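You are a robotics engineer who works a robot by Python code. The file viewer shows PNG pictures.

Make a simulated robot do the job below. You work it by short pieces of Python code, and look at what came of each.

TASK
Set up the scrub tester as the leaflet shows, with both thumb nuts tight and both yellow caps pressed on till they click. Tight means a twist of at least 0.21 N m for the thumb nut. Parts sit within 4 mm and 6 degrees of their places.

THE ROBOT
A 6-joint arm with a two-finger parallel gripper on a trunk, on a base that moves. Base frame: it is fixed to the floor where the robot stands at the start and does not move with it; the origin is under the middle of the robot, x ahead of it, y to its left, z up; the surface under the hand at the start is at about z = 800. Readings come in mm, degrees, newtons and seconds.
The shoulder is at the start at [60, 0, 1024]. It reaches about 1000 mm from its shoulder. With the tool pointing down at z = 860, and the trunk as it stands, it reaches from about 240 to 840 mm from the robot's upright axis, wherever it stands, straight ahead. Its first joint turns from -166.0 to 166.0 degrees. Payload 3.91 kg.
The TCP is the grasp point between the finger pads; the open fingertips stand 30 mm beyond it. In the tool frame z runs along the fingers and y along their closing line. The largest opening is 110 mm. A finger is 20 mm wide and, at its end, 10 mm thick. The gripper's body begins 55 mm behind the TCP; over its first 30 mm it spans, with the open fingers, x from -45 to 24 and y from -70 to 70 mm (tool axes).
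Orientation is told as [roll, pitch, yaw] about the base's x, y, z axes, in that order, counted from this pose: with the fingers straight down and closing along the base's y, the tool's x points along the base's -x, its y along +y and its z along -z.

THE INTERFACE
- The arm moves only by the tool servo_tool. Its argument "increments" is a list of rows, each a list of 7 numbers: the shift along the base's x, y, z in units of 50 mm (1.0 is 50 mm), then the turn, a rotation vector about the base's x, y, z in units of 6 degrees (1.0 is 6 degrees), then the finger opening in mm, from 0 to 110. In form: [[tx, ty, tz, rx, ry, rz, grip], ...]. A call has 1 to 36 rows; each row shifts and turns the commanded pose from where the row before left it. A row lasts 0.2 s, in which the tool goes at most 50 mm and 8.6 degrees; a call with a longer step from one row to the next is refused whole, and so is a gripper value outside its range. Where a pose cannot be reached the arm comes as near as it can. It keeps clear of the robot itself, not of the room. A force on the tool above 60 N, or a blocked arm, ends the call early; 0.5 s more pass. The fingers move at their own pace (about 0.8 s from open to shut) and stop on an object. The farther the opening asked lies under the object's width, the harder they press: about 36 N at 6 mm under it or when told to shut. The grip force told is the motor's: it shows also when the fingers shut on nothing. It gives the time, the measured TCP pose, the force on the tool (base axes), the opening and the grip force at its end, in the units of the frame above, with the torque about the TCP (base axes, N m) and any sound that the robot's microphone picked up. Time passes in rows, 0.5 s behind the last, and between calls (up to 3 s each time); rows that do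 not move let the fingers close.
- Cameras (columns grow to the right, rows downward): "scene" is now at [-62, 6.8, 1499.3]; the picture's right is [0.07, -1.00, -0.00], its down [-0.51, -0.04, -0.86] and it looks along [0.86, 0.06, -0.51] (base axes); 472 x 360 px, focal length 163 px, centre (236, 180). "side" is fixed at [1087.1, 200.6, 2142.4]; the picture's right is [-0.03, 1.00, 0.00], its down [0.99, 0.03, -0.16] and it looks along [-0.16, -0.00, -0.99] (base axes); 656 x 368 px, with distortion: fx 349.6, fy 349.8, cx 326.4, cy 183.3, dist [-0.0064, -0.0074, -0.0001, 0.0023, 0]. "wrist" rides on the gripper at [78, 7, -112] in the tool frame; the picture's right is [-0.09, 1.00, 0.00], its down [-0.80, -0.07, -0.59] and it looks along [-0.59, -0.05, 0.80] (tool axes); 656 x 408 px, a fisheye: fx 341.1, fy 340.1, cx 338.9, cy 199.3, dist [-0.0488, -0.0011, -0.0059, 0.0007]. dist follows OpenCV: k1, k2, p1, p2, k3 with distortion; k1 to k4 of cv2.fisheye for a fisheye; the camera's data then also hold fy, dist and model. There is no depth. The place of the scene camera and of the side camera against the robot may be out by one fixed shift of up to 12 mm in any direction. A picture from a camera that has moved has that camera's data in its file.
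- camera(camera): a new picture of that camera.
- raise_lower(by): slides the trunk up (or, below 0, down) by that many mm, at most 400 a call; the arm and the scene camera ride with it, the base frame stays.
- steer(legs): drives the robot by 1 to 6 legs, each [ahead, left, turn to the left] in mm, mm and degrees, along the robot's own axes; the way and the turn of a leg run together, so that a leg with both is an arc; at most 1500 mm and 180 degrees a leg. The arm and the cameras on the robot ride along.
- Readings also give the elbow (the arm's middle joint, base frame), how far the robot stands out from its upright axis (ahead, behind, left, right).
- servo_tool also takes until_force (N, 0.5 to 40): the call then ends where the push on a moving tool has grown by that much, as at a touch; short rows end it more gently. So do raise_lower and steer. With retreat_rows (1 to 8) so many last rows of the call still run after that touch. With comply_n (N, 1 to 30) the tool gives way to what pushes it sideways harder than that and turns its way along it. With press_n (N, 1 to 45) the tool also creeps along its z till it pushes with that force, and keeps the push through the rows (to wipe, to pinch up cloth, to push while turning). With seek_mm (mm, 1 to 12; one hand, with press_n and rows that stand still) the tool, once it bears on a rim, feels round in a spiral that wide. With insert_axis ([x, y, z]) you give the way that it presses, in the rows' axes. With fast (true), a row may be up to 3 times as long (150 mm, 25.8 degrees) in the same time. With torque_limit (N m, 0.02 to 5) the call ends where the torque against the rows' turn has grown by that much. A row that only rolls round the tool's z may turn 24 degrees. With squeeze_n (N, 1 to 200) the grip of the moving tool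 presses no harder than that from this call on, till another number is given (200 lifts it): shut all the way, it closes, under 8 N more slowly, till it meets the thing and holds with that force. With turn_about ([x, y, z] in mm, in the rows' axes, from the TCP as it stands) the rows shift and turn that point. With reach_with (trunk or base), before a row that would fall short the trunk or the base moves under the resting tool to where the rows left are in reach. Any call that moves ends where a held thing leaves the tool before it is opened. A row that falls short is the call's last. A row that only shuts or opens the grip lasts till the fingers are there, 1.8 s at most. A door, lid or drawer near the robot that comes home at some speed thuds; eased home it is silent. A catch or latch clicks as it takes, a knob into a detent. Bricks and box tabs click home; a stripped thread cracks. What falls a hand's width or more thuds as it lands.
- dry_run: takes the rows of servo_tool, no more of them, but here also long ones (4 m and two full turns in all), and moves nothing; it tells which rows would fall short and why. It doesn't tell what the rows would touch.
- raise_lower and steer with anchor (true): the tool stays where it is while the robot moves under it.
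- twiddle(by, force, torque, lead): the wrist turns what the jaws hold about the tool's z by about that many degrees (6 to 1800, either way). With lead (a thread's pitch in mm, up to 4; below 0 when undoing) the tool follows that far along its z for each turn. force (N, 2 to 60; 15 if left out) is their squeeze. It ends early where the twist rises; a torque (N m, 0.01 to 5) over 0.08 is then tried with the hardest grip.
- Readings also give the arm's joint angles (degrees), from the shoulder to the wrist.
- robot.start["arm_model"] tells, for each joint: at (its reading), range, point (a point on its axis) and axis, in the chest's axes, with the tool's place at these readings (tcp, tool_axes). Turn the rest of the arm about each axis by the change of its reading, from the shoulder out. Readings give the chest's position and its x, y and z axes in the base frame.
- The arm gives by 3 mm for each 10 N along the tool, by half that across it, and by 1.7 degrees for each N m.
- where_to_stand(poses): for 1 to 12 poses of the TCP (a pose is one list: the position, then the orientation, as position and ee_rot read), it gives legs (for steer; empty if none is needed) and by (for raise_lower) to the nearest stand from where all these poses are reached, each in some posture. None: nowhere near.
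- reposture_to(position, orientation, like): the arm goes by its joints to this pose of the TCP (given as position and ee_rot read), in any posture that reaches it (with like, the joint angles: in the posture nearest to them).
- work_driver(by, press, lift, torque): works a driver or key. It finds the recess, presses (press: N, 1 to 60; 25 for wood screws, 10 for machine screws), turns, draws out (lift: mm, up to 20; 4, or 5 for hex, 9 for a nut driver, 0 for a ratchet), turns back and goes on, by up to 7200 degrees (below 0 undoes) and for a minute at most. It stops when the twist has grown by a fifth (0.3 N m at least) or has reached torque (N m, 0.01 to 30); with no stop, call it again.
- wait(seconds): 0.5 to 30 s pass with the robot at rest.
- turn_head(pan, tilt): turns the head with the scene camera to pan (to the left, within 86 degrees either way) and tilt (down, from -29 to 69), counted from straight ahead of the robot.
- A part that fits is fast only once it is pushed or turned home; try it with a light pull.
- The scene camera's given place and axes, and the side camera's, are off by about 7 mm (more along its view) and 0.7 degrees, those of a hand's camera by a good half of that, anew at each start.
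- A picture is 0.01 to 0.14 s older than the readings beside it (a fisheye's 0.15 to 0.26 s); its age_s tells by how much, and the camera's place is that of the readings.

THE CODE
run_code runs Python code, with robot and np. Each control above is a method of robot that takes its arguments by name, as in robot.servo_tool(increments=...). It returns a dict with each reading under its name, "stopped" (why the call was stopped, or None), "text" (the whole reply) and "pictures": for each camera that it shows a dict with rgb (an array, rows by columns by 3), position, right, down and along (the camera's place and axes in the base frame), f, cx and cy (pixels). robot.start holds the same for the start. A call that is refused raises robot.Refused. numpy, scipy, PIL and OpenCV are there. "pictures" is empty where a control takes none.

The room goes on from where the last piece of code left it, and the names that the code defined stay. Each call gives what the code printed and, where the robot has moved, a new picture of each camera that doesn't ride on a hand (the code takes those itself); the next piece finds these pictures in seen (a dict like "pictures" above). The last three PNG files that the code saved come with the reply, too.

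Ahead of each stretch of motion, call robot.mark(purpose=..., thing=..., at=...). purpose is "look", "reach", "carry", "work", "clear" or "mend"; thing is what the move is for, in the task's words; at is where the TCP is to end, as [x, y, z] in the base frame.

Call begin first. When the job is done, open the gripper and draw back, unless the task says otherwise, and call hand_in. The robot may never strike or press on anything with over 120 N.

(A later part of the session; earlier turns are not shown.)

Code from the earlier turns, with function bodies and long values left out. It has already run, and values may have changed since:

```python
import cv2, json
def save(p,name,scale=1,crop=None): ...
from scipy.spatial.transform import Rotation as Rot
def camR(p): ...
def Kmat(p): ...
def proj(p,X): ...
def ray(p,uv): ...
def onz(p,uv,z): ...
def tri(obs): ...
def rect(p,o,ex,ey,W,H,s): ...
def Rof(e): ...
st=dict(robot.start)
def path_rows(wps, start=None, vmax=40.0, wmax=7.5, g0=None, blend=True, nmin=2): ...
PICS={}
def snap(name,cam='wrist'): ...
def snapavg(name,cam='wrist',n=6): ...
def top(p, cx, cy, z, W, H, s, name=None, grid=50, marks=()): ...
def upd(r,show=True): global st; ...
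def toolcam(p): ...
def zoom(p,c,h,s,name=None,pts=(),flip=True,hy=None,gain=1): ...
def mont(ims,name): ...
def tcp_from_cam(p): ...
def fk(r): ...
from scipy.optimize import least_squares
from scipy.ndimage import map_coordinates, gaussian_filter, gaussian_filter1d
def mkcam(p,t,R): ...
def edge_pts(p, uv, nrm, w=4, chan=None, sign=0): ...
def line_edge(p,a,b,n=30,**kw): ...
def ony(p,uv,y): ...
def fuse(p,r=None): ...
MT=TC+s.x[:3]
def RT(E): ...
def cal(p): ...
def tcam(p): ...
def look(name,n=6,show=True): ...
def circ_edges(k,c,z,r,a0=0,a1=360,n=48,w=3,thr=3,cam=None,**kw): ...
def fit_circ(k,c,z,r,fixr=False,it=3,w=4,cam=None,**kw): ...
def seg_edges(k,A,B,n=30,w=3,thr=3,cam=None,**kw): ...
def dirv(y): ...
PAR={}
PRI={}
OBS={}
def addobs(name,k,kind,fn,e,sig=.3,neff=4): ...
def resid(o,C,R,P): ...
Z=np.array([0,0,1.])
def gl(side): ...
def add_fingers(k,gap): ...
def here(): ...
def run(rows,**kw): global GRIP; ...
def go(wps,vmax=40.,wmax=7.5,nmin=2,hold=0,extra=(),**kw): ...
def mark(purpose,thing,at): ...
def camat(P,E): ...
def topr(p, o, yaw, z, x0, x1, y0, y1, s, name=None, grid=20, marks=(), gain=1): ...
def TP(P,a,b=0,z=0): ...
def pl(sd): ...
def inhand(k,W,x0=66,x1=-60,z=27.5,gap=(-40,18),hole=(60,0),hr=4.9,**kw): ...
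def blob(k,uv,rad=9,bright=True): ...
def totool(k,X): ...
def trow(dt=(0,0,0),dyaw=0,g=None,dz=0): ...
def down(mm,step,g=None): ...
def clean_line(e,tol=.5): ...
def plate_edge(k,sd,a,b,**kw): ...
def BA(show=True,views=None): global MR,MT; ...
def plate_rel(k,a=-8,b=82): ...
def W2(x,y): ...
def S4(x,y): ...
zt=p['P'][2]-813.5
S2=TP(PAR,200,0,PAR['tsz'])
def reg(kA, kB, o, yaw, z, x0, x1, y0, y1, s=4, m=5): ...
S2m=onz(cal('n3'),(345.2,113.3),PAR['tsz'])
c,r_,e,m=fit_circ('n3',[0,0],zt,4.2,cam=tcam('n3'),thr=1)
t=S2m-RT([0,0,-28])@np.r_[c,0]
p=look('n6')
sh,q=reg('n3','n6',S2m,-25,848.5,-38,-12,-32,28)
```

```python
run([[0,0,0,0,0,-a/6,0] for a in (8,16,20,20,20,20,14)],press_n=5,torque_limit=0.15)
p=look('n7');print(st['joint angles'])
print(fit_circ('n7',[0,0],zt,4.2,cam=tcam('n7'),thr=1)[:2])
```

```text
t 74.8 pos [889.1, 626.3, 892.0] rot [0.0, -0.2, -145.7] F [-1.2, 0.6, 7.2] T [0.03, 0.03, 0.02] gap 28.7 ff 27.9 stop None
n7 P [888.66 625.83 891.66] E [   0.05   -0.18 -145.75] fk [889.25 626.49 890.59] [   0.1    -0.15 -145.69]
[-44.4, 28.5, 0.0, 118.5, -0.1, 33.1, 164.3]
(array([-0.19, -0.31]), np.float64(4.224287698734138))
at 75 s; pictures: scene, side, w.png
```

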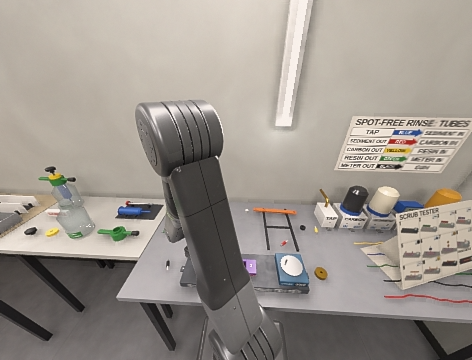

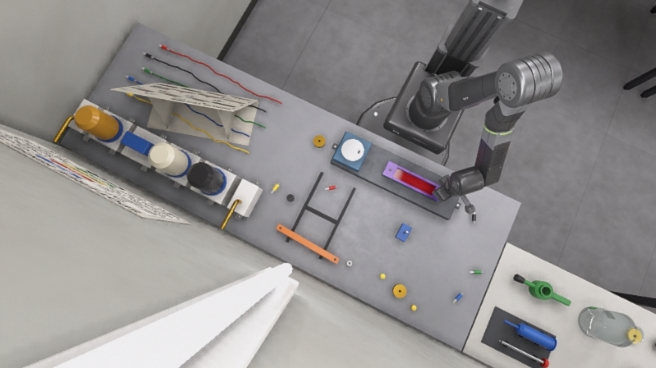

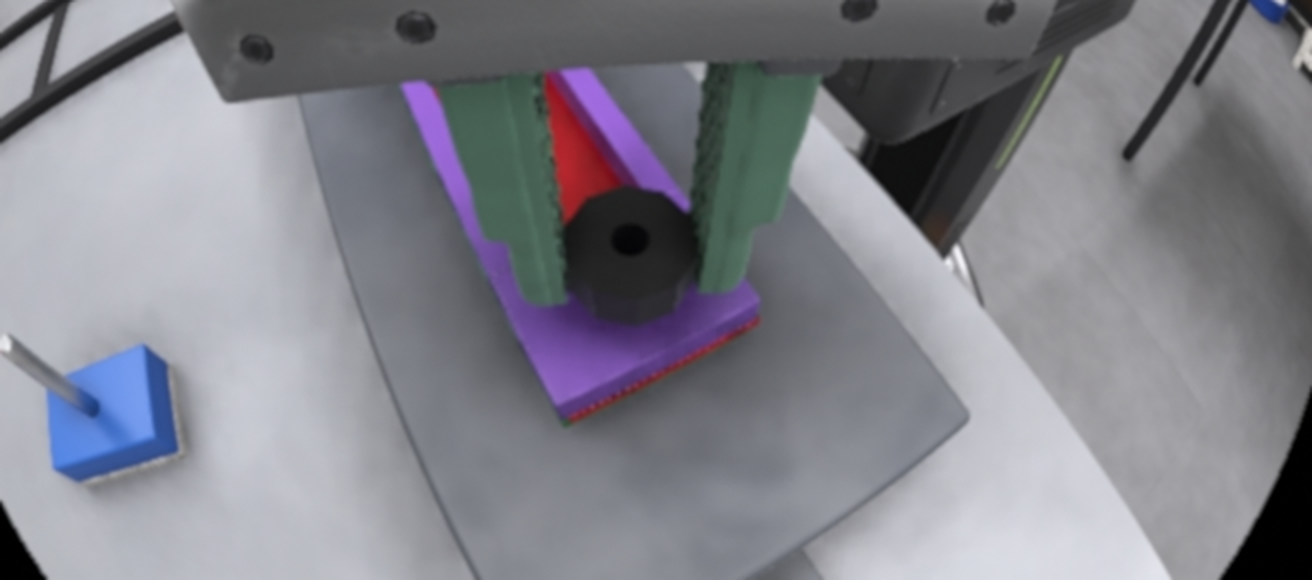

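```python
run(down(-3.4,1.2)+[[0]*7]*3)
```

```text
t 76.1 pos [889.3, 625.9, 893.5] rot [0.0, -0.2, -145.8] F [0.1, 0.5, -0.2] T [-0.01, 0.0, 0.01] gap 28.7 ff 27.4 stop None
   > mean force: [0.05, -0.59, 0.04]
at 76 s; pictures: scene, side
```

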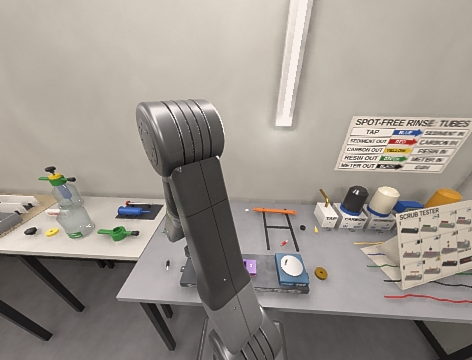

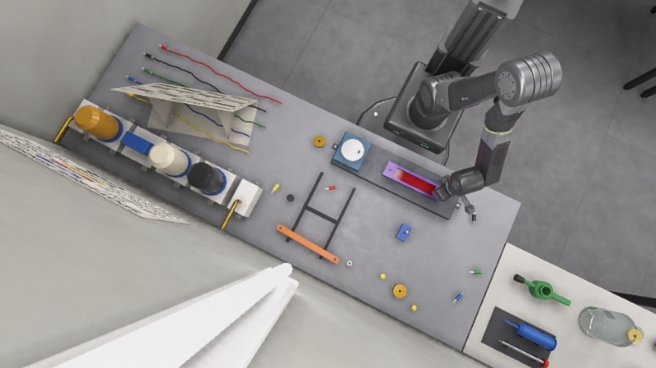

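```python
p=look('n8',show=False)
PAR.update(qx=S2m[0],qy=S2m[1],qyaw=65.0,qz=848.8,qw=29,qe=20,qi=20,qj=20)
PRI.update(qz=(849,.6),qw=(29,.1),qe=(20,.3),qi=(20,.5),qj=(20,.5))
def QP(P,a,b=0,dz=0):
    d,n=dirv(P['qyaw']);return np.array([P['qx'],P['qy'],P['qz']+dz])+a*d+b*n
def qedge(k,kind,sd,a,b,w=4,**kw):
    if kind=='side': A,B=QP(PAR,a,sd*PAR['qw']),QP(PAR,b,sd*PAR['qw']);fn=lambda P:(QP(P,0,sd*P['qw']),dirv(P['qyaw'])[0])
    if kind=='in': A,B=QP(PAR,a,sd*PAR['qi']),QP(PAR,b,sd*PAR['qi']);fn=lambda P:(QP(P,0,sd*P['qi']),dirv(P['qyaw'])[0])
    if kind=='end':
        x=lambda P:-100+sd*(100+P['qe']);A,B=QP(PAR,x(PAR),a),QP(PAR,x(PAR),b);fn=lambda P:(QP(P,x(P),0),dirv(P['qyaw'])[1])
    if kind=='win':
        x=lambda P:-100+sd*(100-P['qj']);A,B=QP(PAR,x(PAR),a),QP(PAR,x(PAR),b);fn=lambda P:(QP(P,x(P),0),dirv(P['qyaw'])[1])
    e=seg_edges(k,A,B,30,w=w,thr=1.5,**kw)
    if len(e)<8: print('few',k,kind,sd);return np.zeros((0,2))
    e=clean_line(e);addobs('q%s%d_%d'%(kind,sd,a),k,'line',fn,e,sig=.4,neff=3);return e
EP={}
for k in ['n3','n4','n6']:
    EP[k]=np.concatenate([qedge(k,'side',1,-210,17),qedge(k,'side',-1,-210,-60),qedge(k,'in',1,-170,-25),qedge(k,'end',1,8,27),qedge(k,'win',1,8,18),qedge(k,'end',-1,-25,25)])
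for k in ['n7','n8']:
    EP[k]=np.concatenate([qedge(k,'side',-1,-15,17),qedge(k,'side',-1,-95,-45),qedge(k,'end',1,-26,26),qedge(k,'side',1,-80,-25),qedge(k,'in',1,-80,-30)])
addobs('s2t','n3','pt',lambda P:TP(P,P['tL'],0,P['tsz']),(345.2,113.3),sig=.4)
plate_edge('n3',-1,-20,130);plate_edge('n7',-1,100,220);plate_edge('n8',-1,100,220);plate_edge('n7',1,225,272);plate_edge('n8',1,225,272)
BA(['t','q'])
mont([zoom(PICS['n6'],(240,150),200,2,pts=EP['n6'],hy=110),zoom(PICS['n7'],(360,160),110,3,pts=EP['n7'])],'z.png')
for k in ['n4','n6','n7','n8']: print(k,totool(k,TP(PAR,PAR['tL'],0,PAR['tsz'])))
def nut_fit(k,zb=33):
    q=tcam(k);ang=np.radians(np.arange(10)*36);V=np.c_[15*np.cos(ang),15*np.sin(ang),np.zeros(10)];E=[]
    for i,top_ in [(8,0),(9,0),(0,0),(1,0),(3,1),(4,1),(5,1),(6,1)]:
        A,B=V[i],V[(i+1)%10];z=np.array([0,0,zb-14*top_]);E.append((i,top_,seg_edges(k,A*.8+B*.2+z,A*.2+B*.8+z,8,cam=q,w=3,thr=1)))
    def f(x):
        o=[];Rz=Rot.from_euler('z',x[4],degrees=True).as_matrix()
        for i,t_,e in E:
            off=np.array([x[0],x[1],x[2] if t_ else x[3]]);n=np.cross(Rz@V[i]+off-MT,Rz@V[(i+1)%10]+off-MT);o.append(ray(q,e)@n/np.linalg.norm(n)*341)
        return np.r_[np.concatenate(o),(x[3]-zb)*5]
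    s=least_squares(f,[0,0,zb-14,zb,0],loss='soft_l1',f_scale=.3);print('nut x,y,ztop,zbot,rot',s.x,np.median(abs(s.fun)));return s.x
nut_fit('n3');nut_fit('n8')
```

```text
n8 P [889.57 625.21 892.87] E [   0.     -0.19 -145.76] fk [889.92 625.72 892.32] [   0.14   -0.18 -145.61]
mount [ 2.64 -0.63  1.69  0.21 -0.66 -0.23] sd [0.34 0.21 0.47 0.06 0.1  0.07]
tx=805.47(0.25)  ty=444.15(0.25)  tyaw=65.07(0.08)  tL=199.79(0.33)  tsz=858.09(0.53)  tpz=829.04(0.45)  tw=69.27(0.22)  qx=890.38(0.23)  qy=625.26(0.30)  qyaw=64.86(0.09)  qz=849.28(0.38)  qw=28.91(0.06)  qe=20.13(0.23)  qi=20.07(0.09)  qj=19.92(0.20)
rms {('pl1_-20', 'g4'): 0.74, ('qside-1_-15', 'n7'): 1.03, ('qside-1_-95', 'n7'): 2.26, ('qend1_-26', 'n7'): 2.54, ('qside1_-80', 'n7'): 1.24, ('qin1_-80', 'n7'): 3.19, ('pl-1_100', 'n7'): 3.01, ('pl1_225', 'n7'): 1.8} med 0.2 pose corr max [1.15 0.94 1.48 0.13 0.02 0.23]
n4 [-0.86 -0.83 36.39]
n6 [-0.96 -1.1  33.51]
n7 [-0.09  1.29 35.05]
n8 [ 0.63  0.01 34.44]
nut x,y,ztop,zbot,rot [ 0.35 -0.24 18.02 32.99  0.03] 0.23017551522722252
nut x,y,ztop,zbot,rot [ 0.37 -0.1  18.2  33.    1.  ] 0.12452340692537751
at 76 s; pictures: z.png
```

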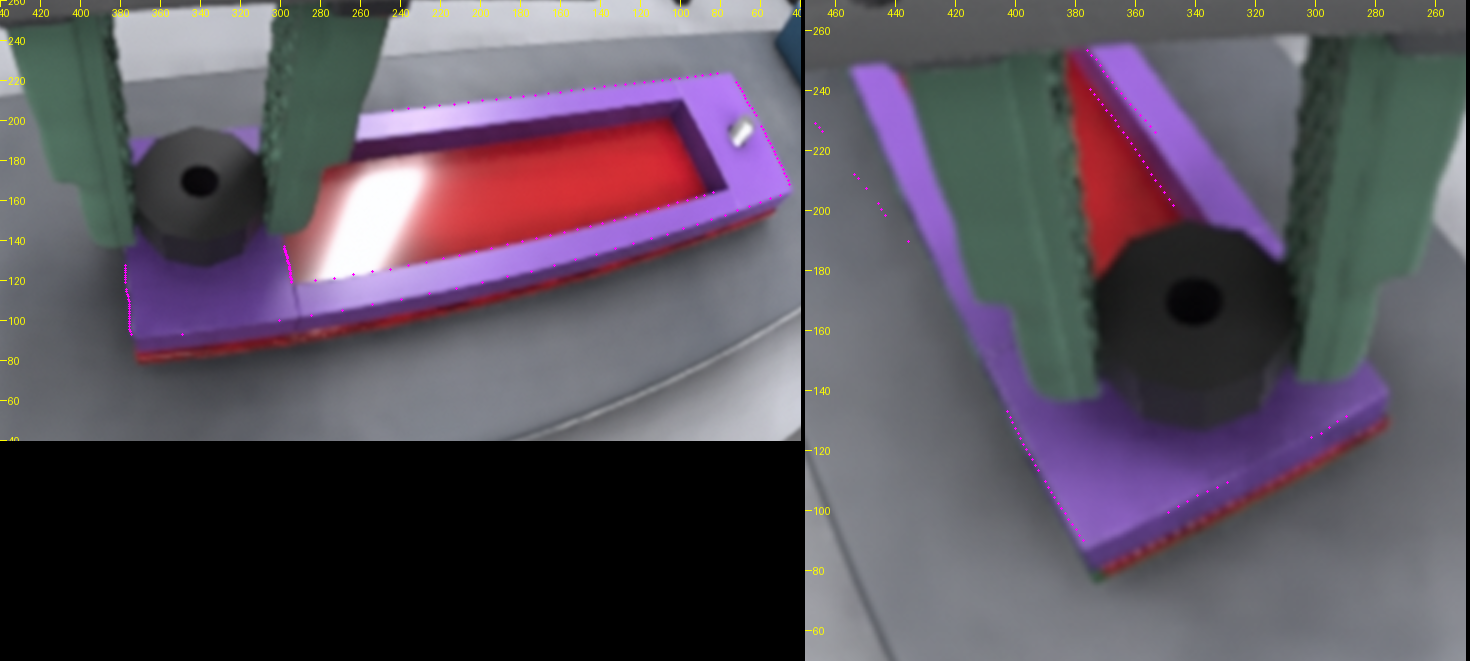

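```python
for key in [k for k in OBS if k[1]=='n7']: del OBS[key]
k='n8';EP[k]=np.concatenate([qedge(k,'side',-1,-15,17),qedge(k,'side',-1,-95,-45),qedge(k,'end',1,-26,26,w=2.5),qedge(k,'side',1,-80,-25),qedge(k,'in',1,-80,-30,w=2.5)])
BA(['t','q'])
mont([zoom(PICS['n3'],(300,120),100,3,pts=EP['n3'],hy=110),zoom(PICS['n8'],(360,160),110,3,pts=EP['n8'])],'z.png')
for k in ['n4','n6','n8']: print(k,totool(k,TP(PAR,PAR['tL'],0,PAR['tsz'])),PICS[k]['Pb'])
print(TP(PAR,PAR['tL'],0,PAR['tsz']))
```

```text
mount [ 2.36 -0.72  1.71  0.16 -0.61 -0.23] sd [0.35 0.22 0.47 0.06 0.1  0.07]
tx=805.57(0.26)  ty=444.26(0.25)  tyaw=65.14(0.09)  tL=199.81(0.33)  tsz=858.46(0.53)  tpz=829.09(0.45)  tw=69.38(0.23)  qx=890.51(0.26)  qy=625.37(0.32)  qyaw=64.91(0.09)  qz=849.08(0.38)  qw=28.96(0.06)  qe=20.16(0.23)  qi=19.92(0.10)  qj=19.94(0.20)
rms {('pl1_-20', 'g4'): 0.65} med 0.18 pose corr max [1.09 1.01 1.34 0.03 0.03 0.03]
n4 [-0.7  -0.81 36.09] [889.37 626.54 894.55]
n6 [-0.8  -1.09 33.21] [889.38 626.79 891.67]
n8 [ 0.33 -0.19 34.14] [889.5  625.26 892.59]
[889.58 625.54 858.46]
at 76 s; pictures: z.png
```

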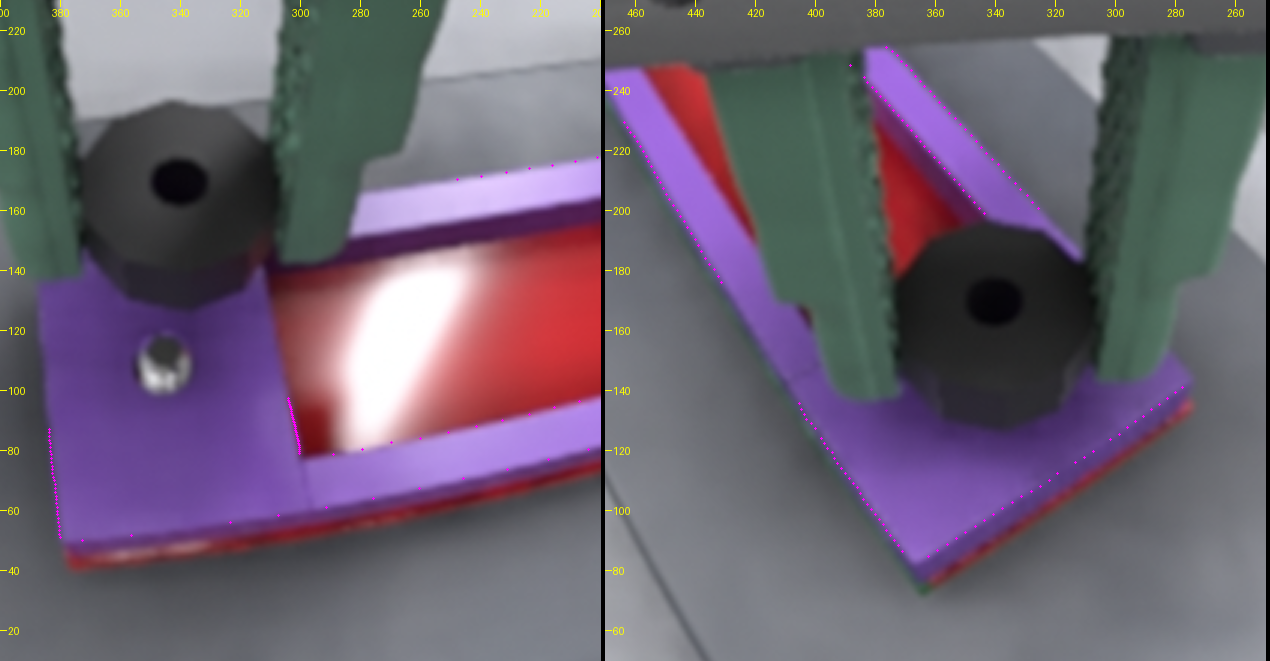

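```python
run(down(1.5,.75)+[[0]*7]*5,press_n=6)
p=look('n9')
def loc_q(k,spec):
    for s in spec: qedge(k,*s)
    BA(['tx','ty']);print(k,PICS[k]['Pb'],'stud2 in tool',totool(k,TP(PAR,PAR['tL'],0,PAR['tsz'])),'stud1',totool(k,TP(PAR,0,0,PAR['tsz'])))
SP8=[('side',-1,-15,17),('side',-1,-95,-45),('end',1,-26,26,3),('side',1,-80,-25),('in',1,-80,-30,3)]
loc_q('n9',SP8)
```

```text
t 77.8 pos [888.5, 625.2, 891.4] rot [-0.1, -0.2, -145.8] F [-0.3, 1.2, 8.0] T [0.06, 0.03, 0.01] gap 28.7 ff 28.1 stop None
   > mean force: [-0.61, 1.21, 6.43]
n9 P [888.36 624.48 891.77] E [  -0.04   -0.26 -145.69] fk [888.36 625.2  890.26] [   0.02   -0.23 -145.68]
mount [ 2.45 -0.72  1.76  0.16 -0.61 -0.23] sd [0.33 0.21 0.47 0.06 0.1  0.07]
tx=805.51(0.25)  ty=444.18(0.25)  tyaw=65.15(0.08)
rms {('pl1_-20', 'g4'): 0.65} med 0.18 pose corr max [1.13 1.   1.35 0.03 0.03 0.03]
n9 [888.7  624.88 891.27] stud2 in tool [ 1.12 -0.03 32.82] stud1 [-170.46  102.33   33.47]
at 78 s; pictures: scene, side, w.png
```

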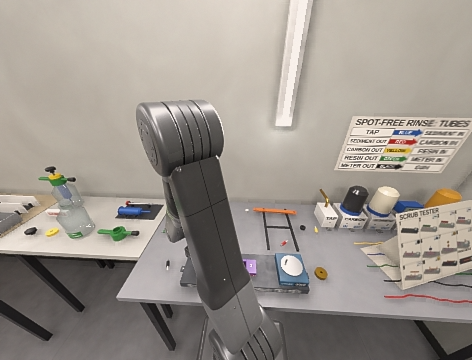

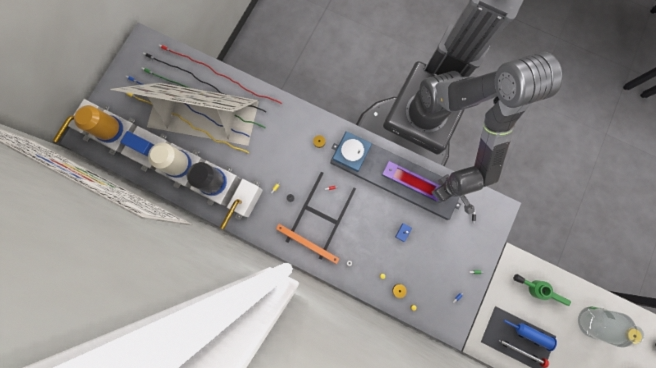

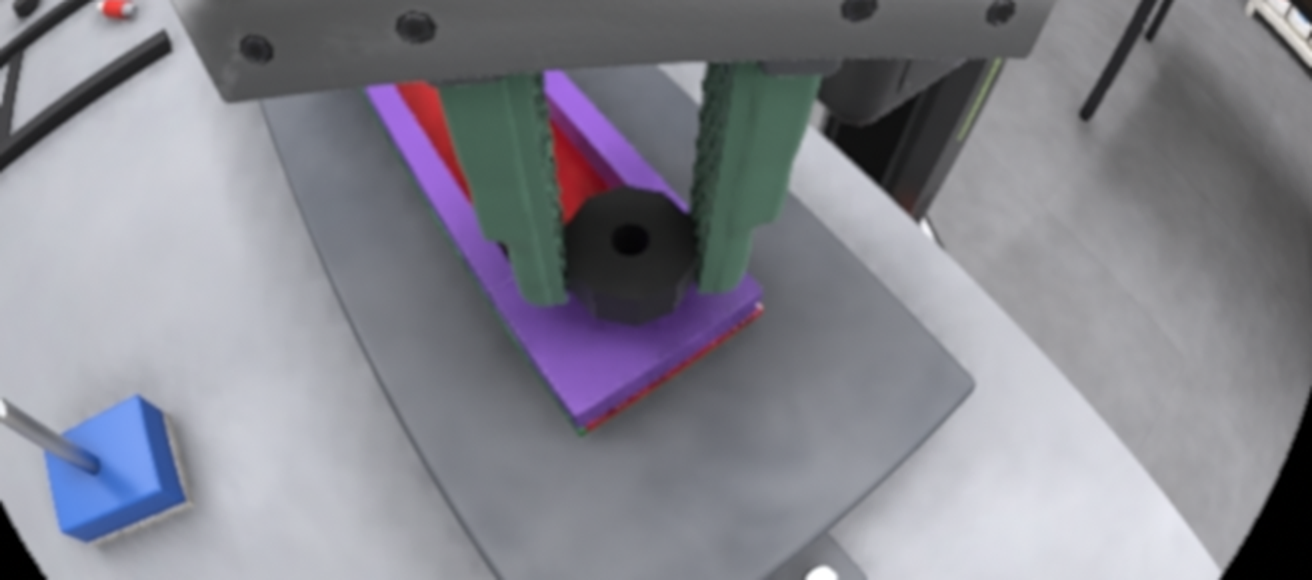

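```python
run([[0]*7]*3,press_n=8,seek_mm=2)
p=look('n10')
loc_q('n10',SP8);nut_fit('n10')
```

```text
t 84.4 pos [887.8, 624.4, 887.1] rot [0.0, -0.2, -146.1] F [1.4, -4.3, 1.6] T [0.0, -0.05, 0.03] gap 28.7 ff 27.8 stop stopped in row 3: it sank and bears again, or is held from two sides; the commanded pose is now the measured one
   > mean force: [0.58, 0.09, 7.27]
   > the tool went since the first touch: [-1.8, -1.1, -4.2]
   > stopped in row 3: it sank and bears again, or is held from two sides; the commanded pose is now the measured one
n10 P [886.92 624.   887.25] E [   0.01   -0.18 -146.03] fk [887.27 624.01 886.53] [   0.14   -0.07 -146.  ]
mount [ 2.45 -0.71  1.78  0.17 -0.62 -0.23] sd [0.33 0.21 0.47 0.06 0.1  0.07]
tx=805.51(0.25)  ty=444.19(0.24)  tyaw=65.15(0.08)
rms {('pl1_-20', 'g4'): 0.65} med 0.18 pose corr max [1.12 1.   1.36 0.03 0.03 0.03]
n10 [886.92 623.89 887.04] stud2 in tool [ 3.1   0.1  28.59] stud1 [-167.87  103.49   29.14]
nut x,y,ztop,zbot,rot [ 0.67 -0.1  18.27 33.    0.06] 0.1614095133950783
at 84 s; pictures: scene, side, w.png
```

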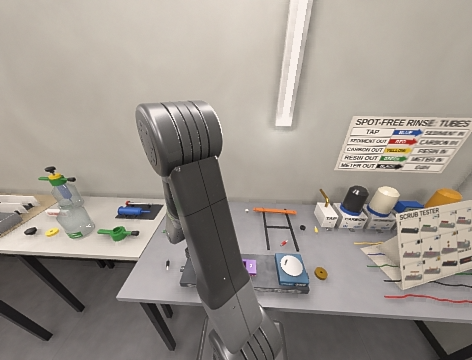

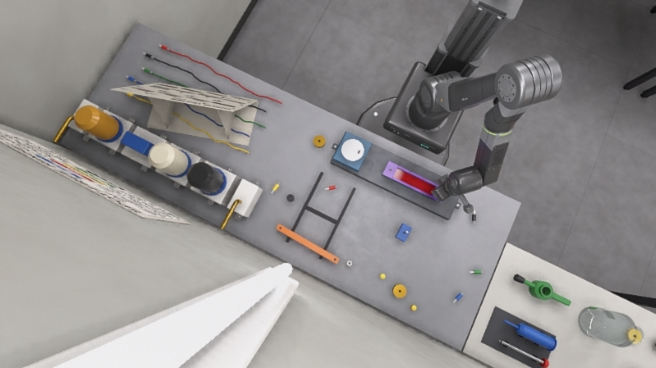

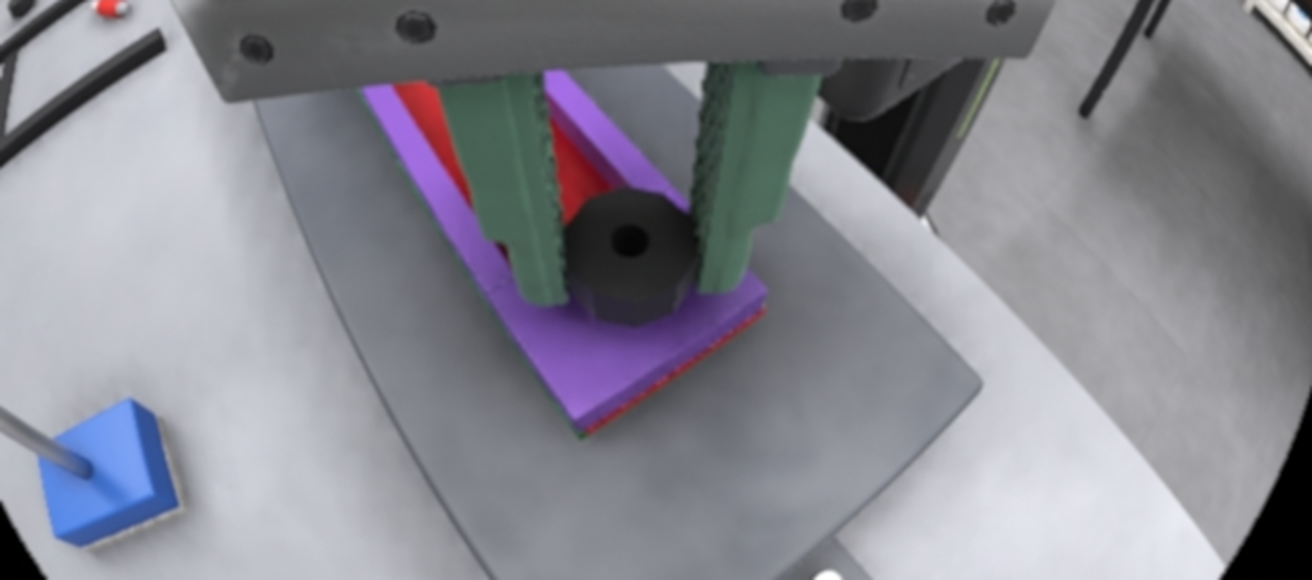

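```python
upd(robot.wait(seconds=0.6))
p=look('n11')
loc_q('n11',SP8);nut_fit('n11')
S=snapavg('Sx','side',6)
mont([zoom(PICS[k],(340,140),65,5,gain=1.7,pts=proj(cal(k),[TP(PAR,200,0,z) for z in (849,854,858.4)])) for k in ('n9','n11')],'z.png')
mont([topr(cal(k),TP(PAR,200),65.1,849,-50,50,-50,50,4.5,grid=10,gain=1.4) for k in ('n3','n9','n11')],'z2.png')
```

```text
t 85.0 pos [887.8, 624.4, 887.1] rot [0.0, -0.2, -146.1] F [1.4, -3.8, 2.0] T [-0.03, -0.07, 0.03] gap 28.7 ff 28.1 stop None
   > mean force: [1.01, -4.4, 1.38]
n11 P [886.96 624.   887.26] E [   0.01   -0.18 -146.03] fk [887.19 623.87 886.18] [   0.12   -0.16 -146.01]
mount [ 2.45 -0.71  1.8   0.17 -0.62 -0.23] sd [0.32 0.21 0.46 0.06 0.1  0.07]
tx=805.51(0.24)  ty=444.20(0.24)  tyaw=65.15(0.08)
rms {('pl1_-20', 'g4'): 0.65} med 0.18 pose corr max [1.12 1.01 1.36 0.03 0.03 0.03]
n11 [886.93 623.91 887.09] stud2 in tool [ 3.1   0.1  28.65] stud1 [-167.87  103.51   29.2 ]
nut x,y,ztop,zbot,rot [ 0.65 -0.12 18.29 33.   -0.11] 0.125478369858012
at 85 s; pictures: scene, side, w.png, z.png, z2.png
```

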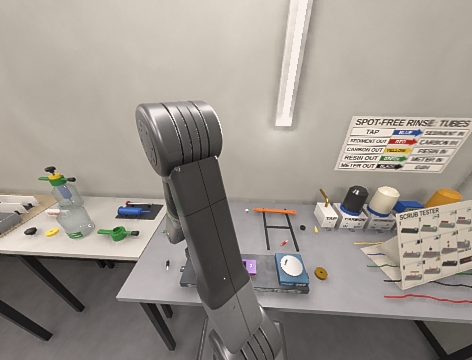

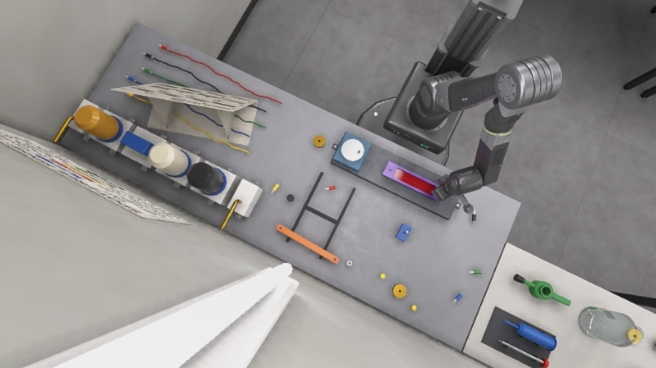

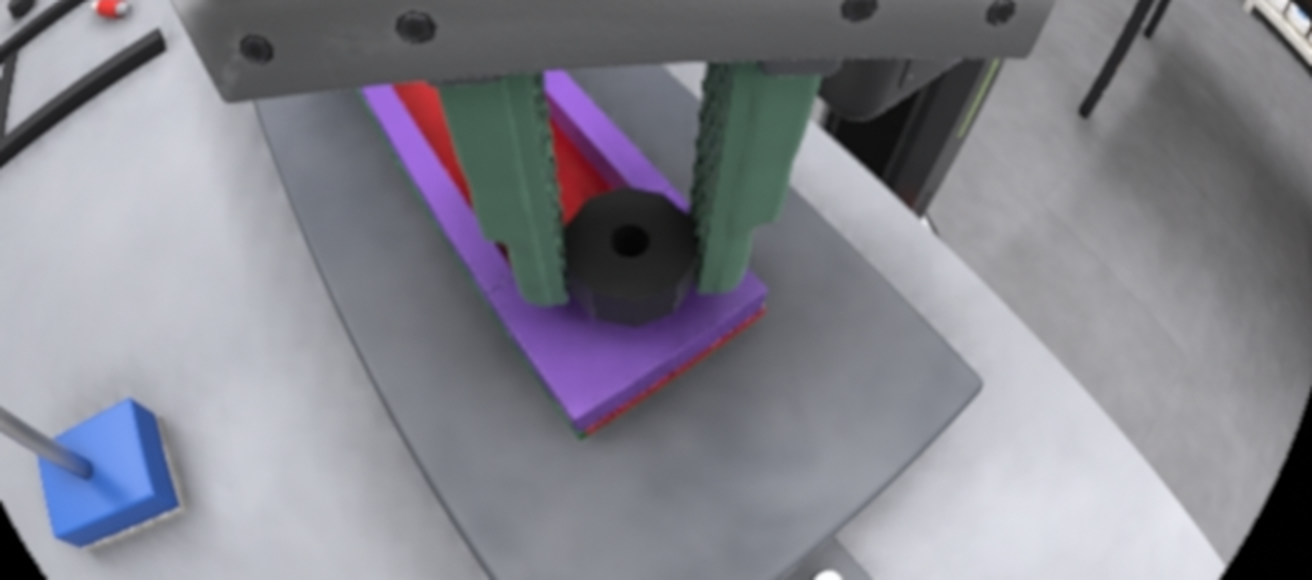

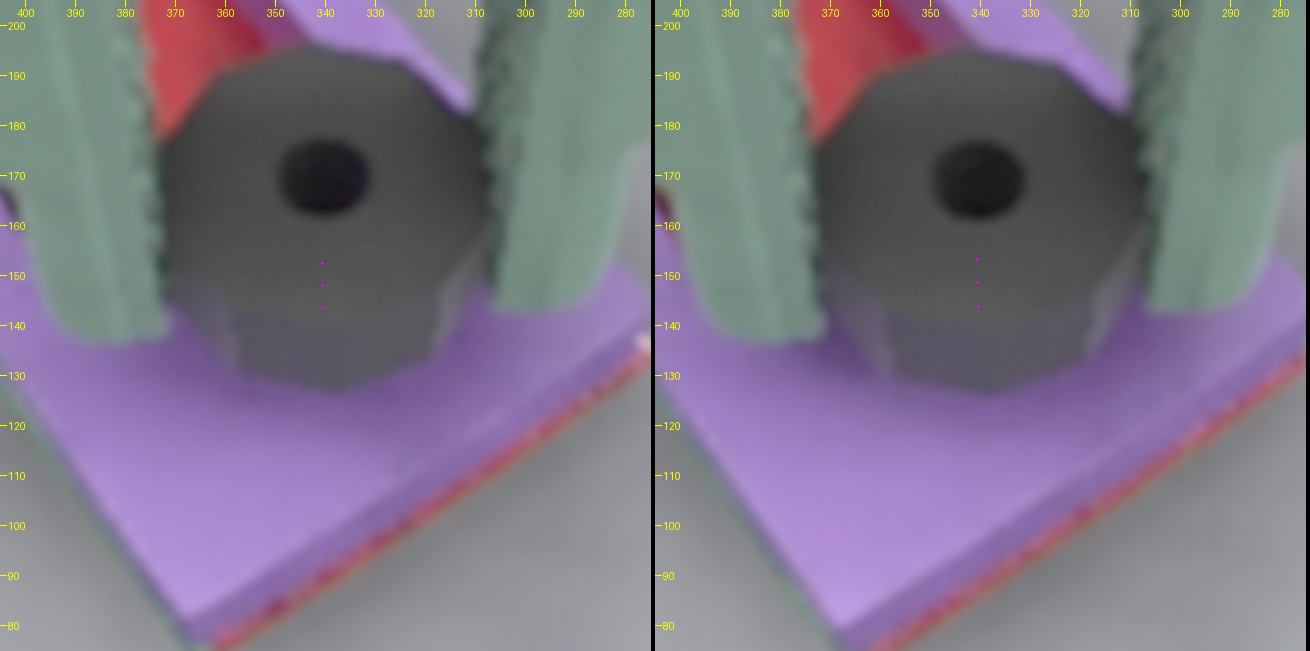

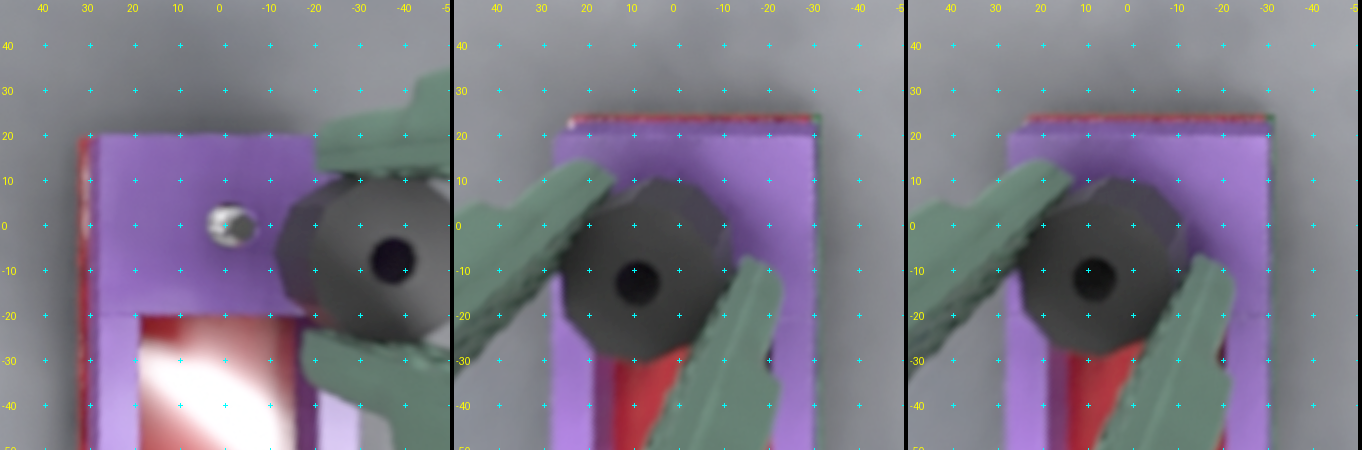

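```python
for k in ['n8','n9','n10','n11']:
    print(k,[np.round(np.r_[fit_circ(k,[0.4+(18.2-z)*.62,0],z,4.2,cam=tcam(k),thr=1)[:2]],2) for z in (18.2,14)])
def nut_fit(k,c=(0,0),zb=33,rot=0,H=14.8,show=True):
    q=tcam(k);x=np.array([c[0],c[1],zb,rot],float);ang=np.radians(np.arange(10)*36);V0=np.c_[15*np.cos(ang),15*np.sin(ang),np.zeros(10)]
    VV=lambda x:V0@Rot.from_euler('z',x[3],degrees=True).as_matrix().T+x[:3]
    for it in range(2):
        V=VV(x);E=[]
        for i,t_ in [(8,0),(9,0),(0,0),(1,0),(3,1),(4,1),(5,1),(6,1)]:
            A,B=V[i]-Z*H*t_,V[(i+1)%10]-Z*H*t_;e=seg_edges(k,A*.8+B*.2,A*.2+B*.8,8,cam=q,w=3.5,thr=1)
            if len(e):E.append((i,t_,e))
        def f(x):
            V=VV(x);o=[]
            for i,t_,e in E:
                n=np.cross(V[i]-Z*H*t_-MT,V[(i+1)%10]-Z*H*t_-MT);o.append(ray(q,e)@n/np.linalg.norm(n)*341)
            return np.concatenate(o)
        s=least_squares(f,x,loss='soft_l1',f_scale=.3);x=s.x
    if show:print(k,'nut x,y,zbot,rot',x,np.median(abs(s.fun)))
    return x
for k in ['n3','n8','n9','n11']: nut_fit(k)
```

```text
n8 [array([ 0.59, -0.25,  4.18]), array([ 3.21, -0.04,  4.04])]
n9 [array([ 0.63, -0.26,  4.15]), array([ 3.26, -0.06,  4.02])]
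n10 [array([ 0.91, -0.17,  4.21]), array([3.53, 0.04, 4.07])]
n11 [array([ 0.94, -0.2 ,  4.21]), array([3.56, 0.01, 4.07])]
n3 nut x,y,zbot,rot [ 0.54 -0.21 32.59 -0.04] 0.1859861540931373
n8 nut x,y,zbot,rot [ 0.29 -0.09 33.14  1.1 ] 0.0940964584349891
n9 nut x,y,zbot,rot [ 0.34 -0.11 33.1   0.92] 0.10809676700512096
n11 nut x,y,zbot,rot [ 0.57 -0.14 33.21 -0.35] 0.14705194422601842
at 85 s; pictures: none, as the robot has not moved
```

```python
run([trow((.2,.5,0))]+[trow((.45,0,0))]*4+[[0]*7]*3,until_force=9)
p=look('n12',show=False)
loc_q('n12',SP8);nut_fit('n12')
```

```text
t 86.8 pos [887.8, 624.4, 887.1] rot [0.0, -0.3, -146.1] F [-1.6, -4.2, 1.9] T [0.03, -0.01, 0.02] gap 28.7 ff 27.9 stop None
   > mean force: [-1.54, -4.31, 1.65]
n12 P [886.98 624.03 887.26] E [  -0.     -0.27 -146.04] fk [887.33 624.2  886.46] [   0.07   -0.14 -146.  ]
mount [ 2.45 -0.71  1.82  0.17 -0.62 -0.23] sd [0.32 0.21 0.46 0.06 0.1  0.07]
tx=805.51(0.24)  ty=444.20(0.24)  tyaw=65.15(0.08)
rms {('pl1_-20', 'g4'): 0.65} med 0.18 pose corr max [1.12 1.01 1.37 0.03 0.03 0.03]
n12 [886.96 623.92 887.09] stud2 in tool [ 3.12  0.09 28.65] stud1 [-167.85  103.51   29.44]
n12 nut x,y,zbot,rot [ 0.59 -0.15 33.21  0.  ] 0.1459544564122045
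at 87 s; pictures: scene, side
```

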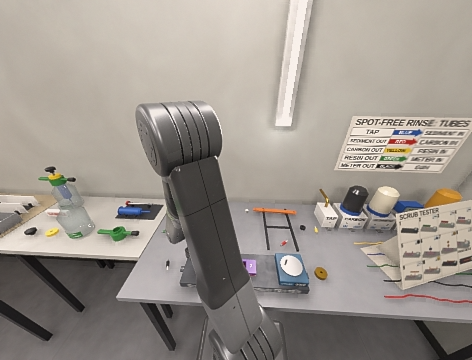

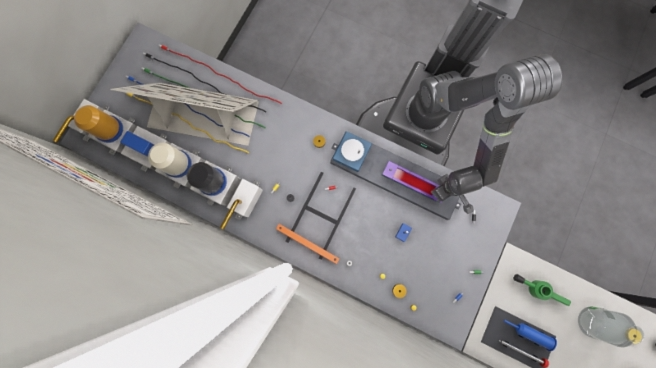

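```python
run([[-.5/50,-1/50,0.2/50,0,0,0,38],[0,0,0,0,0,0,38]])
p=look('n13',show=False)
loc_q('n13',SP8);x=nut_fit('n13');print(p['Pb']+RT(p['Eb'])@x[:3]-TP(PAR,PAR['tL']))
def spin(a,g,mx=23.5,dz=0):
    n=int(np.ceil(abs(a)/mx+1));w_=np.array([min(1,(i+1)/2,(n-i)/2) for i in range(n)]);w_/=w_.sum()
    return [[0,0,dz*f/50,0,0,a*f/6,g] for f in w_]
if abs(x[2]-33)<2.5:
    run(spin(120,38)+[[0,0,0,0,0,0,38]])
    p=look('n14')
    SP3=[('side',1,-210,17),('side',-1,-210,-70),('in',1,-170,-35),('end',1,12,27),('end',-1,-25,25)]
    loc_q('n14',SP3);x=nut_fit('n14',rot=12);print(p['Pb']+RT(p['Eb'])@x[:3]-TP(PAR,PAR['tL']))
    mont([topr(cal(k),TP(PAR,200),65.1,849,-50,50,-50,50,6,grid=10,gain=1.4) for k in ('n13','n14')],'z2.png')
```

```text
t 88.0 pos [888.2, 625.8, 886.0] rot [0.0, -0.3, -146.0] F [0.1, -0.2, -0.4] T [0.01, 0.0, -0.01] gap 38.0 ff 0.0 stop None
n13 P [888.17 625.06 886.12] E [   0.02   -0.28 -146.01] fk [889.13 625.15 885.96] [   0.06   -0.26 -146.  ]
mount [ 2.47 -0.72  1.79  0.16 -0.61 -0.23] sd [0.31 0.21 0.46 0.06 0.1  0.07]
tx=805.47(0.24)  ty=444.18(0.24)  tyaw=65.16(0.08)
rms {('pl1_-20', 'g4'): 0.65, ('qend1_-26', 'n13'): 0.72} med 0.18 pose corr max [1.14 1.   1.36 0.04 0.03 0.04]
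n13 [888.78 625.3  886.24] stud2 in tool [ 0.78  0.18 27.79] stud1 [-170.12  103.72   28.66]
n13 nut x,y,zbot,rot [-1.6  -0.31 32.67 -0.46] 0.09611490014629878
[ -2.26  -0.94 853.58]
t 89.9 pos [887.7, 625.6, 886.5] rot [-0.1, -0.3, -25.7] F [-0.8, -0.2, 0.9] T [0.03, 0.01, 0.01] gap 38.0 ff 0.0 stop None
n14 P [887.85 625.17 886.81] E [ -0.05  -0.27 -25.68] fk [888.16 624.92 886.14] [ -0.05  -0.28 -25.63]
mount [ 2.43 -0.73  1.62  0.14 -0.57 -0.21] sd [0.31 0.21 0.46 0.06 0.1  0.07]
tx=805.45(0.24)  ty=444.15(0.24)  tyaw=65.14(0.08)
rms {('pl1_-20', 'g4'): 0.65, ('qend1_-26', 'n13'): 0.68, ('qside1_-210', 'n14'): 0.93, ('qin1_-170', 'n14'): 0.77} med 0.19 pose corr max [1.11 0.93 1.36 0.04 0.03 0.3 ]
n14 [887.49 625.88 887.52] stud2 in tool [-1.82  0.47 29.02] stud1 [  -5.73 -199.3    29.07]
n14 nut x,y,zbot,rot [-2.91  0.24 32.94 10.82] 0.12179768843178285
[  0.89  -0.69 854.59]
at 90 s; pictures: scene, side, w.png, z2.png
```

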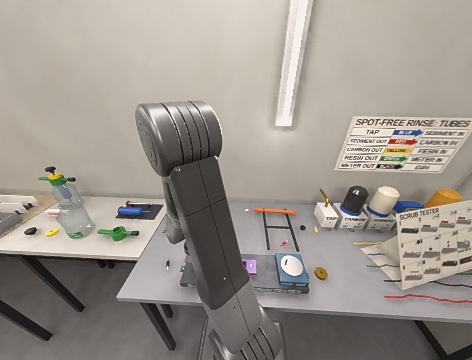

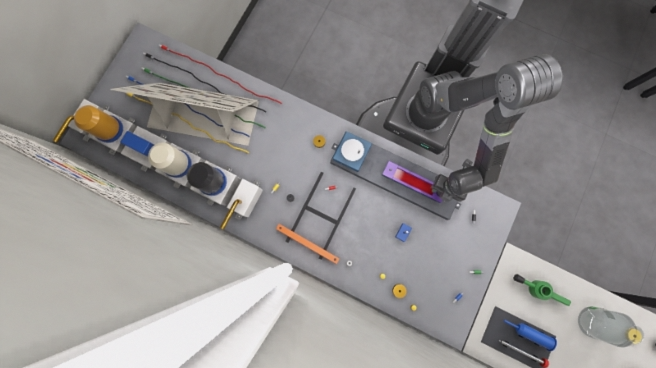

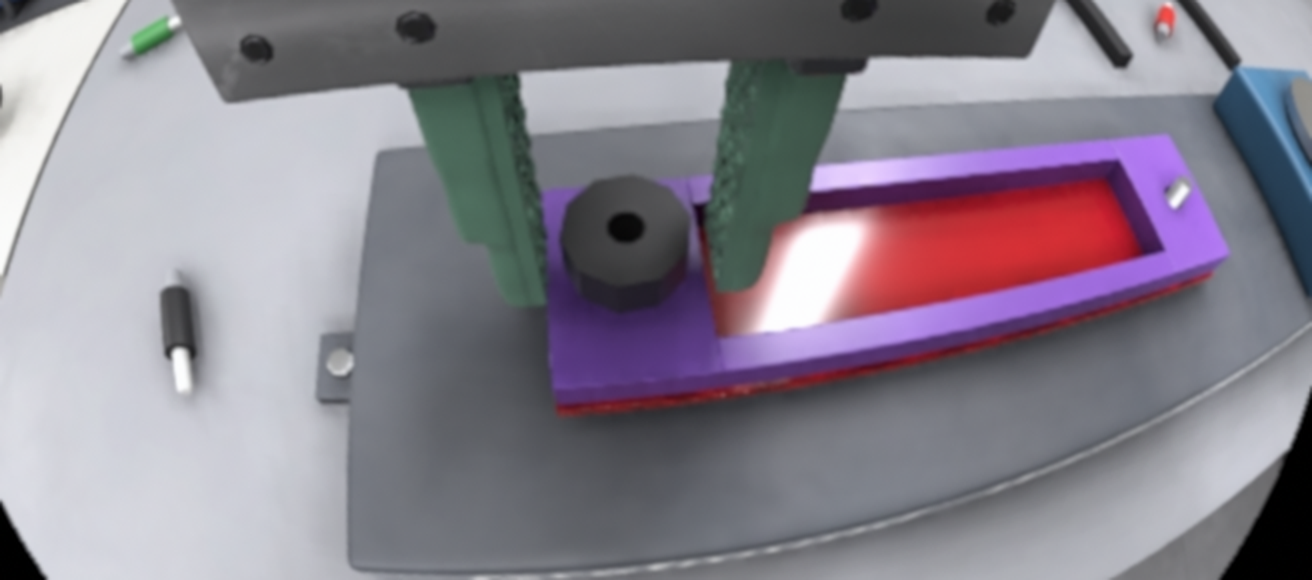

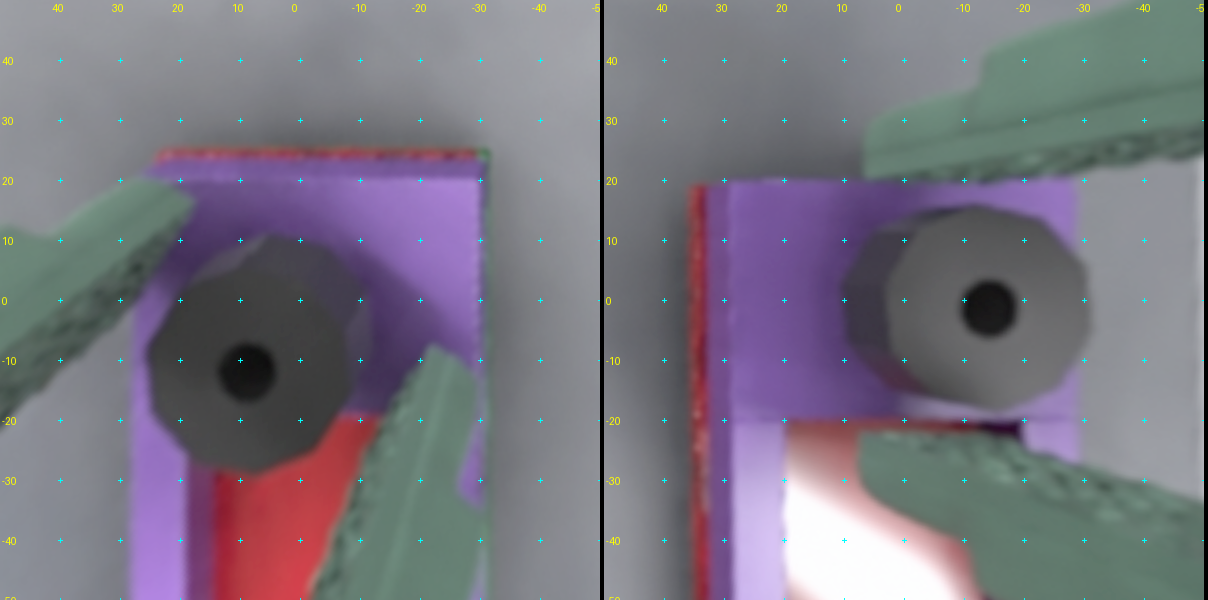

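```python
o=[]
for k,c0 in [('n13',(-.5,0)),('n14',(-1.7,0.3))]:
    c,r_,e,m=fit_circ(k,c0,16,4.1,cam=tcam(k),thr=1);o.append((cal(k),proj(tcam(k),[*c,16])));print(c,r_)
print(tri(o),TP(PAR,PAR['tL']))
mark('work','thumb nut',[889.5,625.5,882])
run([trow((-1.5,.4,0),-5.4,34,dz=.3),trow((0,0,0),-5.4,33)])
r=upd(robot.twiddle(by=1800,force=15,torque=0.32,lead=1.25));print(st['joint angles'])
p=look('n15')
```

```text
[-0.23 -0.2 ] 4.125429035498779
[-1.27  0.51] 4.023186129905353
(array([889.06, 625.63, 871.3 ]), [array([-0.1, -0. ]), array([-0.1,  0. ])]) [889.45 625.44   0.  ]
t 90.7 pos [889.4, 626.0, 888.5] rot [-0.1, -0.2, -36.7] F [-0.1, 0.2, -0.2] T [0.02, 0.0, 0.03] gap 32.7 ff 0.0 stop None
t 164.3 pos [889.6, 625.4, 883.3] rot [-0.1, 0.1, 60.9] F [0.3, -0.5, 0.1] T [-0.05, -0.02, 0.0] gap 42.7 ff 0.0 stop the twist at the wrist rose to the torque asked for
   > mean force: [0.25, 0.32, 0.43]
   > fingers rolled: 1443.0
   > strokes: 12
   > stopped: the twist at the wrist rose to the torque asked for
[-44.4, 29.9, 0.0, 119.0, -0.4, 31.0, -41.9]
n15 P [889.29 625.81 883.12] E [-0.12  0.08 60.84] fk [889.36 625.62 881.52] [-0.25  0.14 60.76]
at 164 s; pictures: scene, side, w.png
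```

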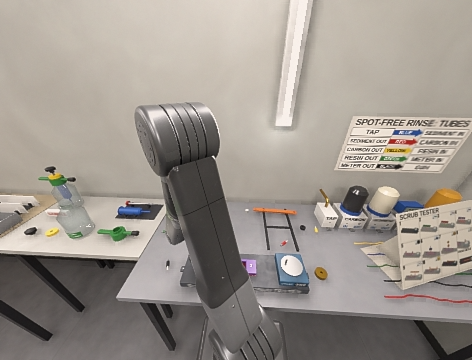

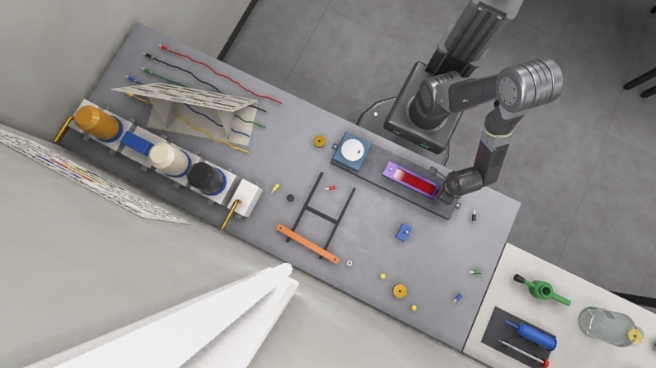

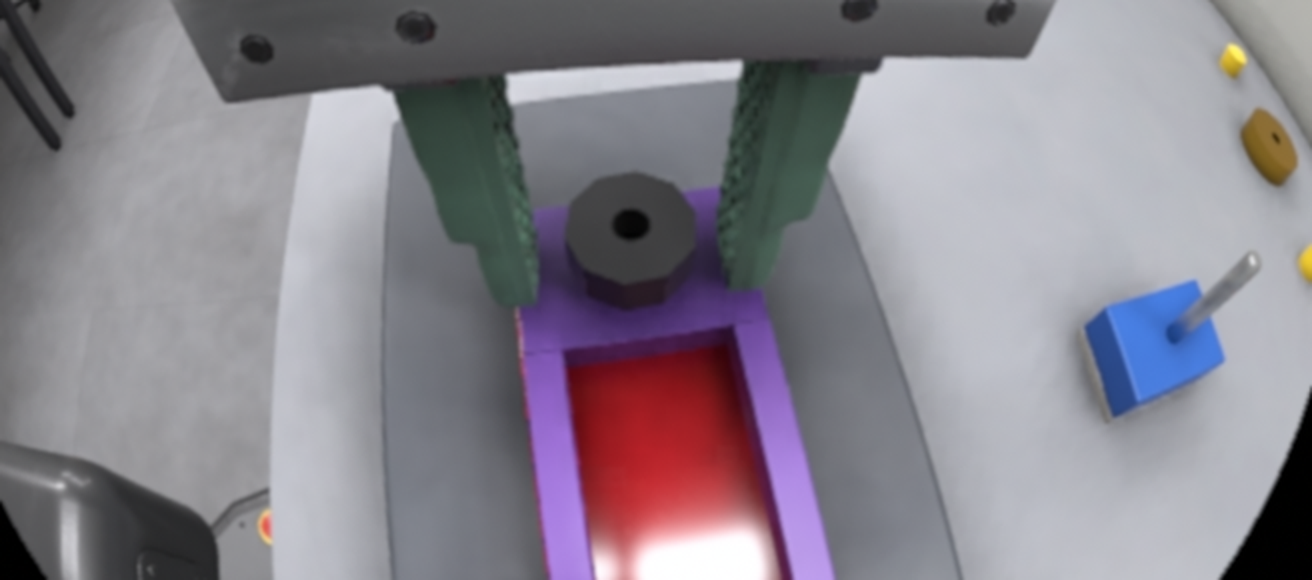

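```python
c,r_,e,m=fit_circ('n15',(-1,0),16,4.1,cam=tcam('n15'),thr=1);uv=proj(tcam('n15'),[*c,16]);print([onz(cal('n15'),uv,z) for z in (865,866,867,868)])
P,E=here();g=np.array([918,65.5,0])
mark('reach','thumb nut',[g[0],g[1],833])
go([(P+[0,0,38],[0,0,58],44),(P+[8,-70,45],[0,0,45],44),([g[0],g[1]+40,900],[0,0,-28],44),([g[0],g[1],860],[0,0,-32],44)],hold=1)
p=look('m1')
c,r_,e,m=fit_circ('m1',g,816,4.1,thr=1);print(c,r_,m)
N1,res=tri([(cal('g4'),(72.7,150.3)),(cal('m1'),proj(cal('m1'),[*c,816]))]);print(N1,res)
topr(cal(p),c,-32,816,-40,40,-45,45,8,'z.png',grid=10,gain=1.5)
```

```text
[array([891.6 , 628.31, 865.  ]), array([891.23, 627.77, 866.  ]), array([890.87, 627.22, 867.  ]), array([890.5 , 626.68, 868.  ])]
t 168.8 pos [920.0, 65.2, 859.3] rot [-0.1, 0.3, -31.7] F [-0.6, -0.4, 0.3] T [-0.01, 0.0, -0.02] gap 44.0 ff 0.1 stop None
m1 P [919.63  64.49 859.61] E [ -0.01   0.25 -31.73] fk [918.44  65.99 860.59] [  0.     0.27 -31.73]
[919.23  67.51] 4.054886526849791 0.044622678092418155
[918.54  67.38 816.07] [array([0.1, 0.5]), array([-1. , -0.8])]
at 169 s; pictures: scene, side, w.png, z.png
```

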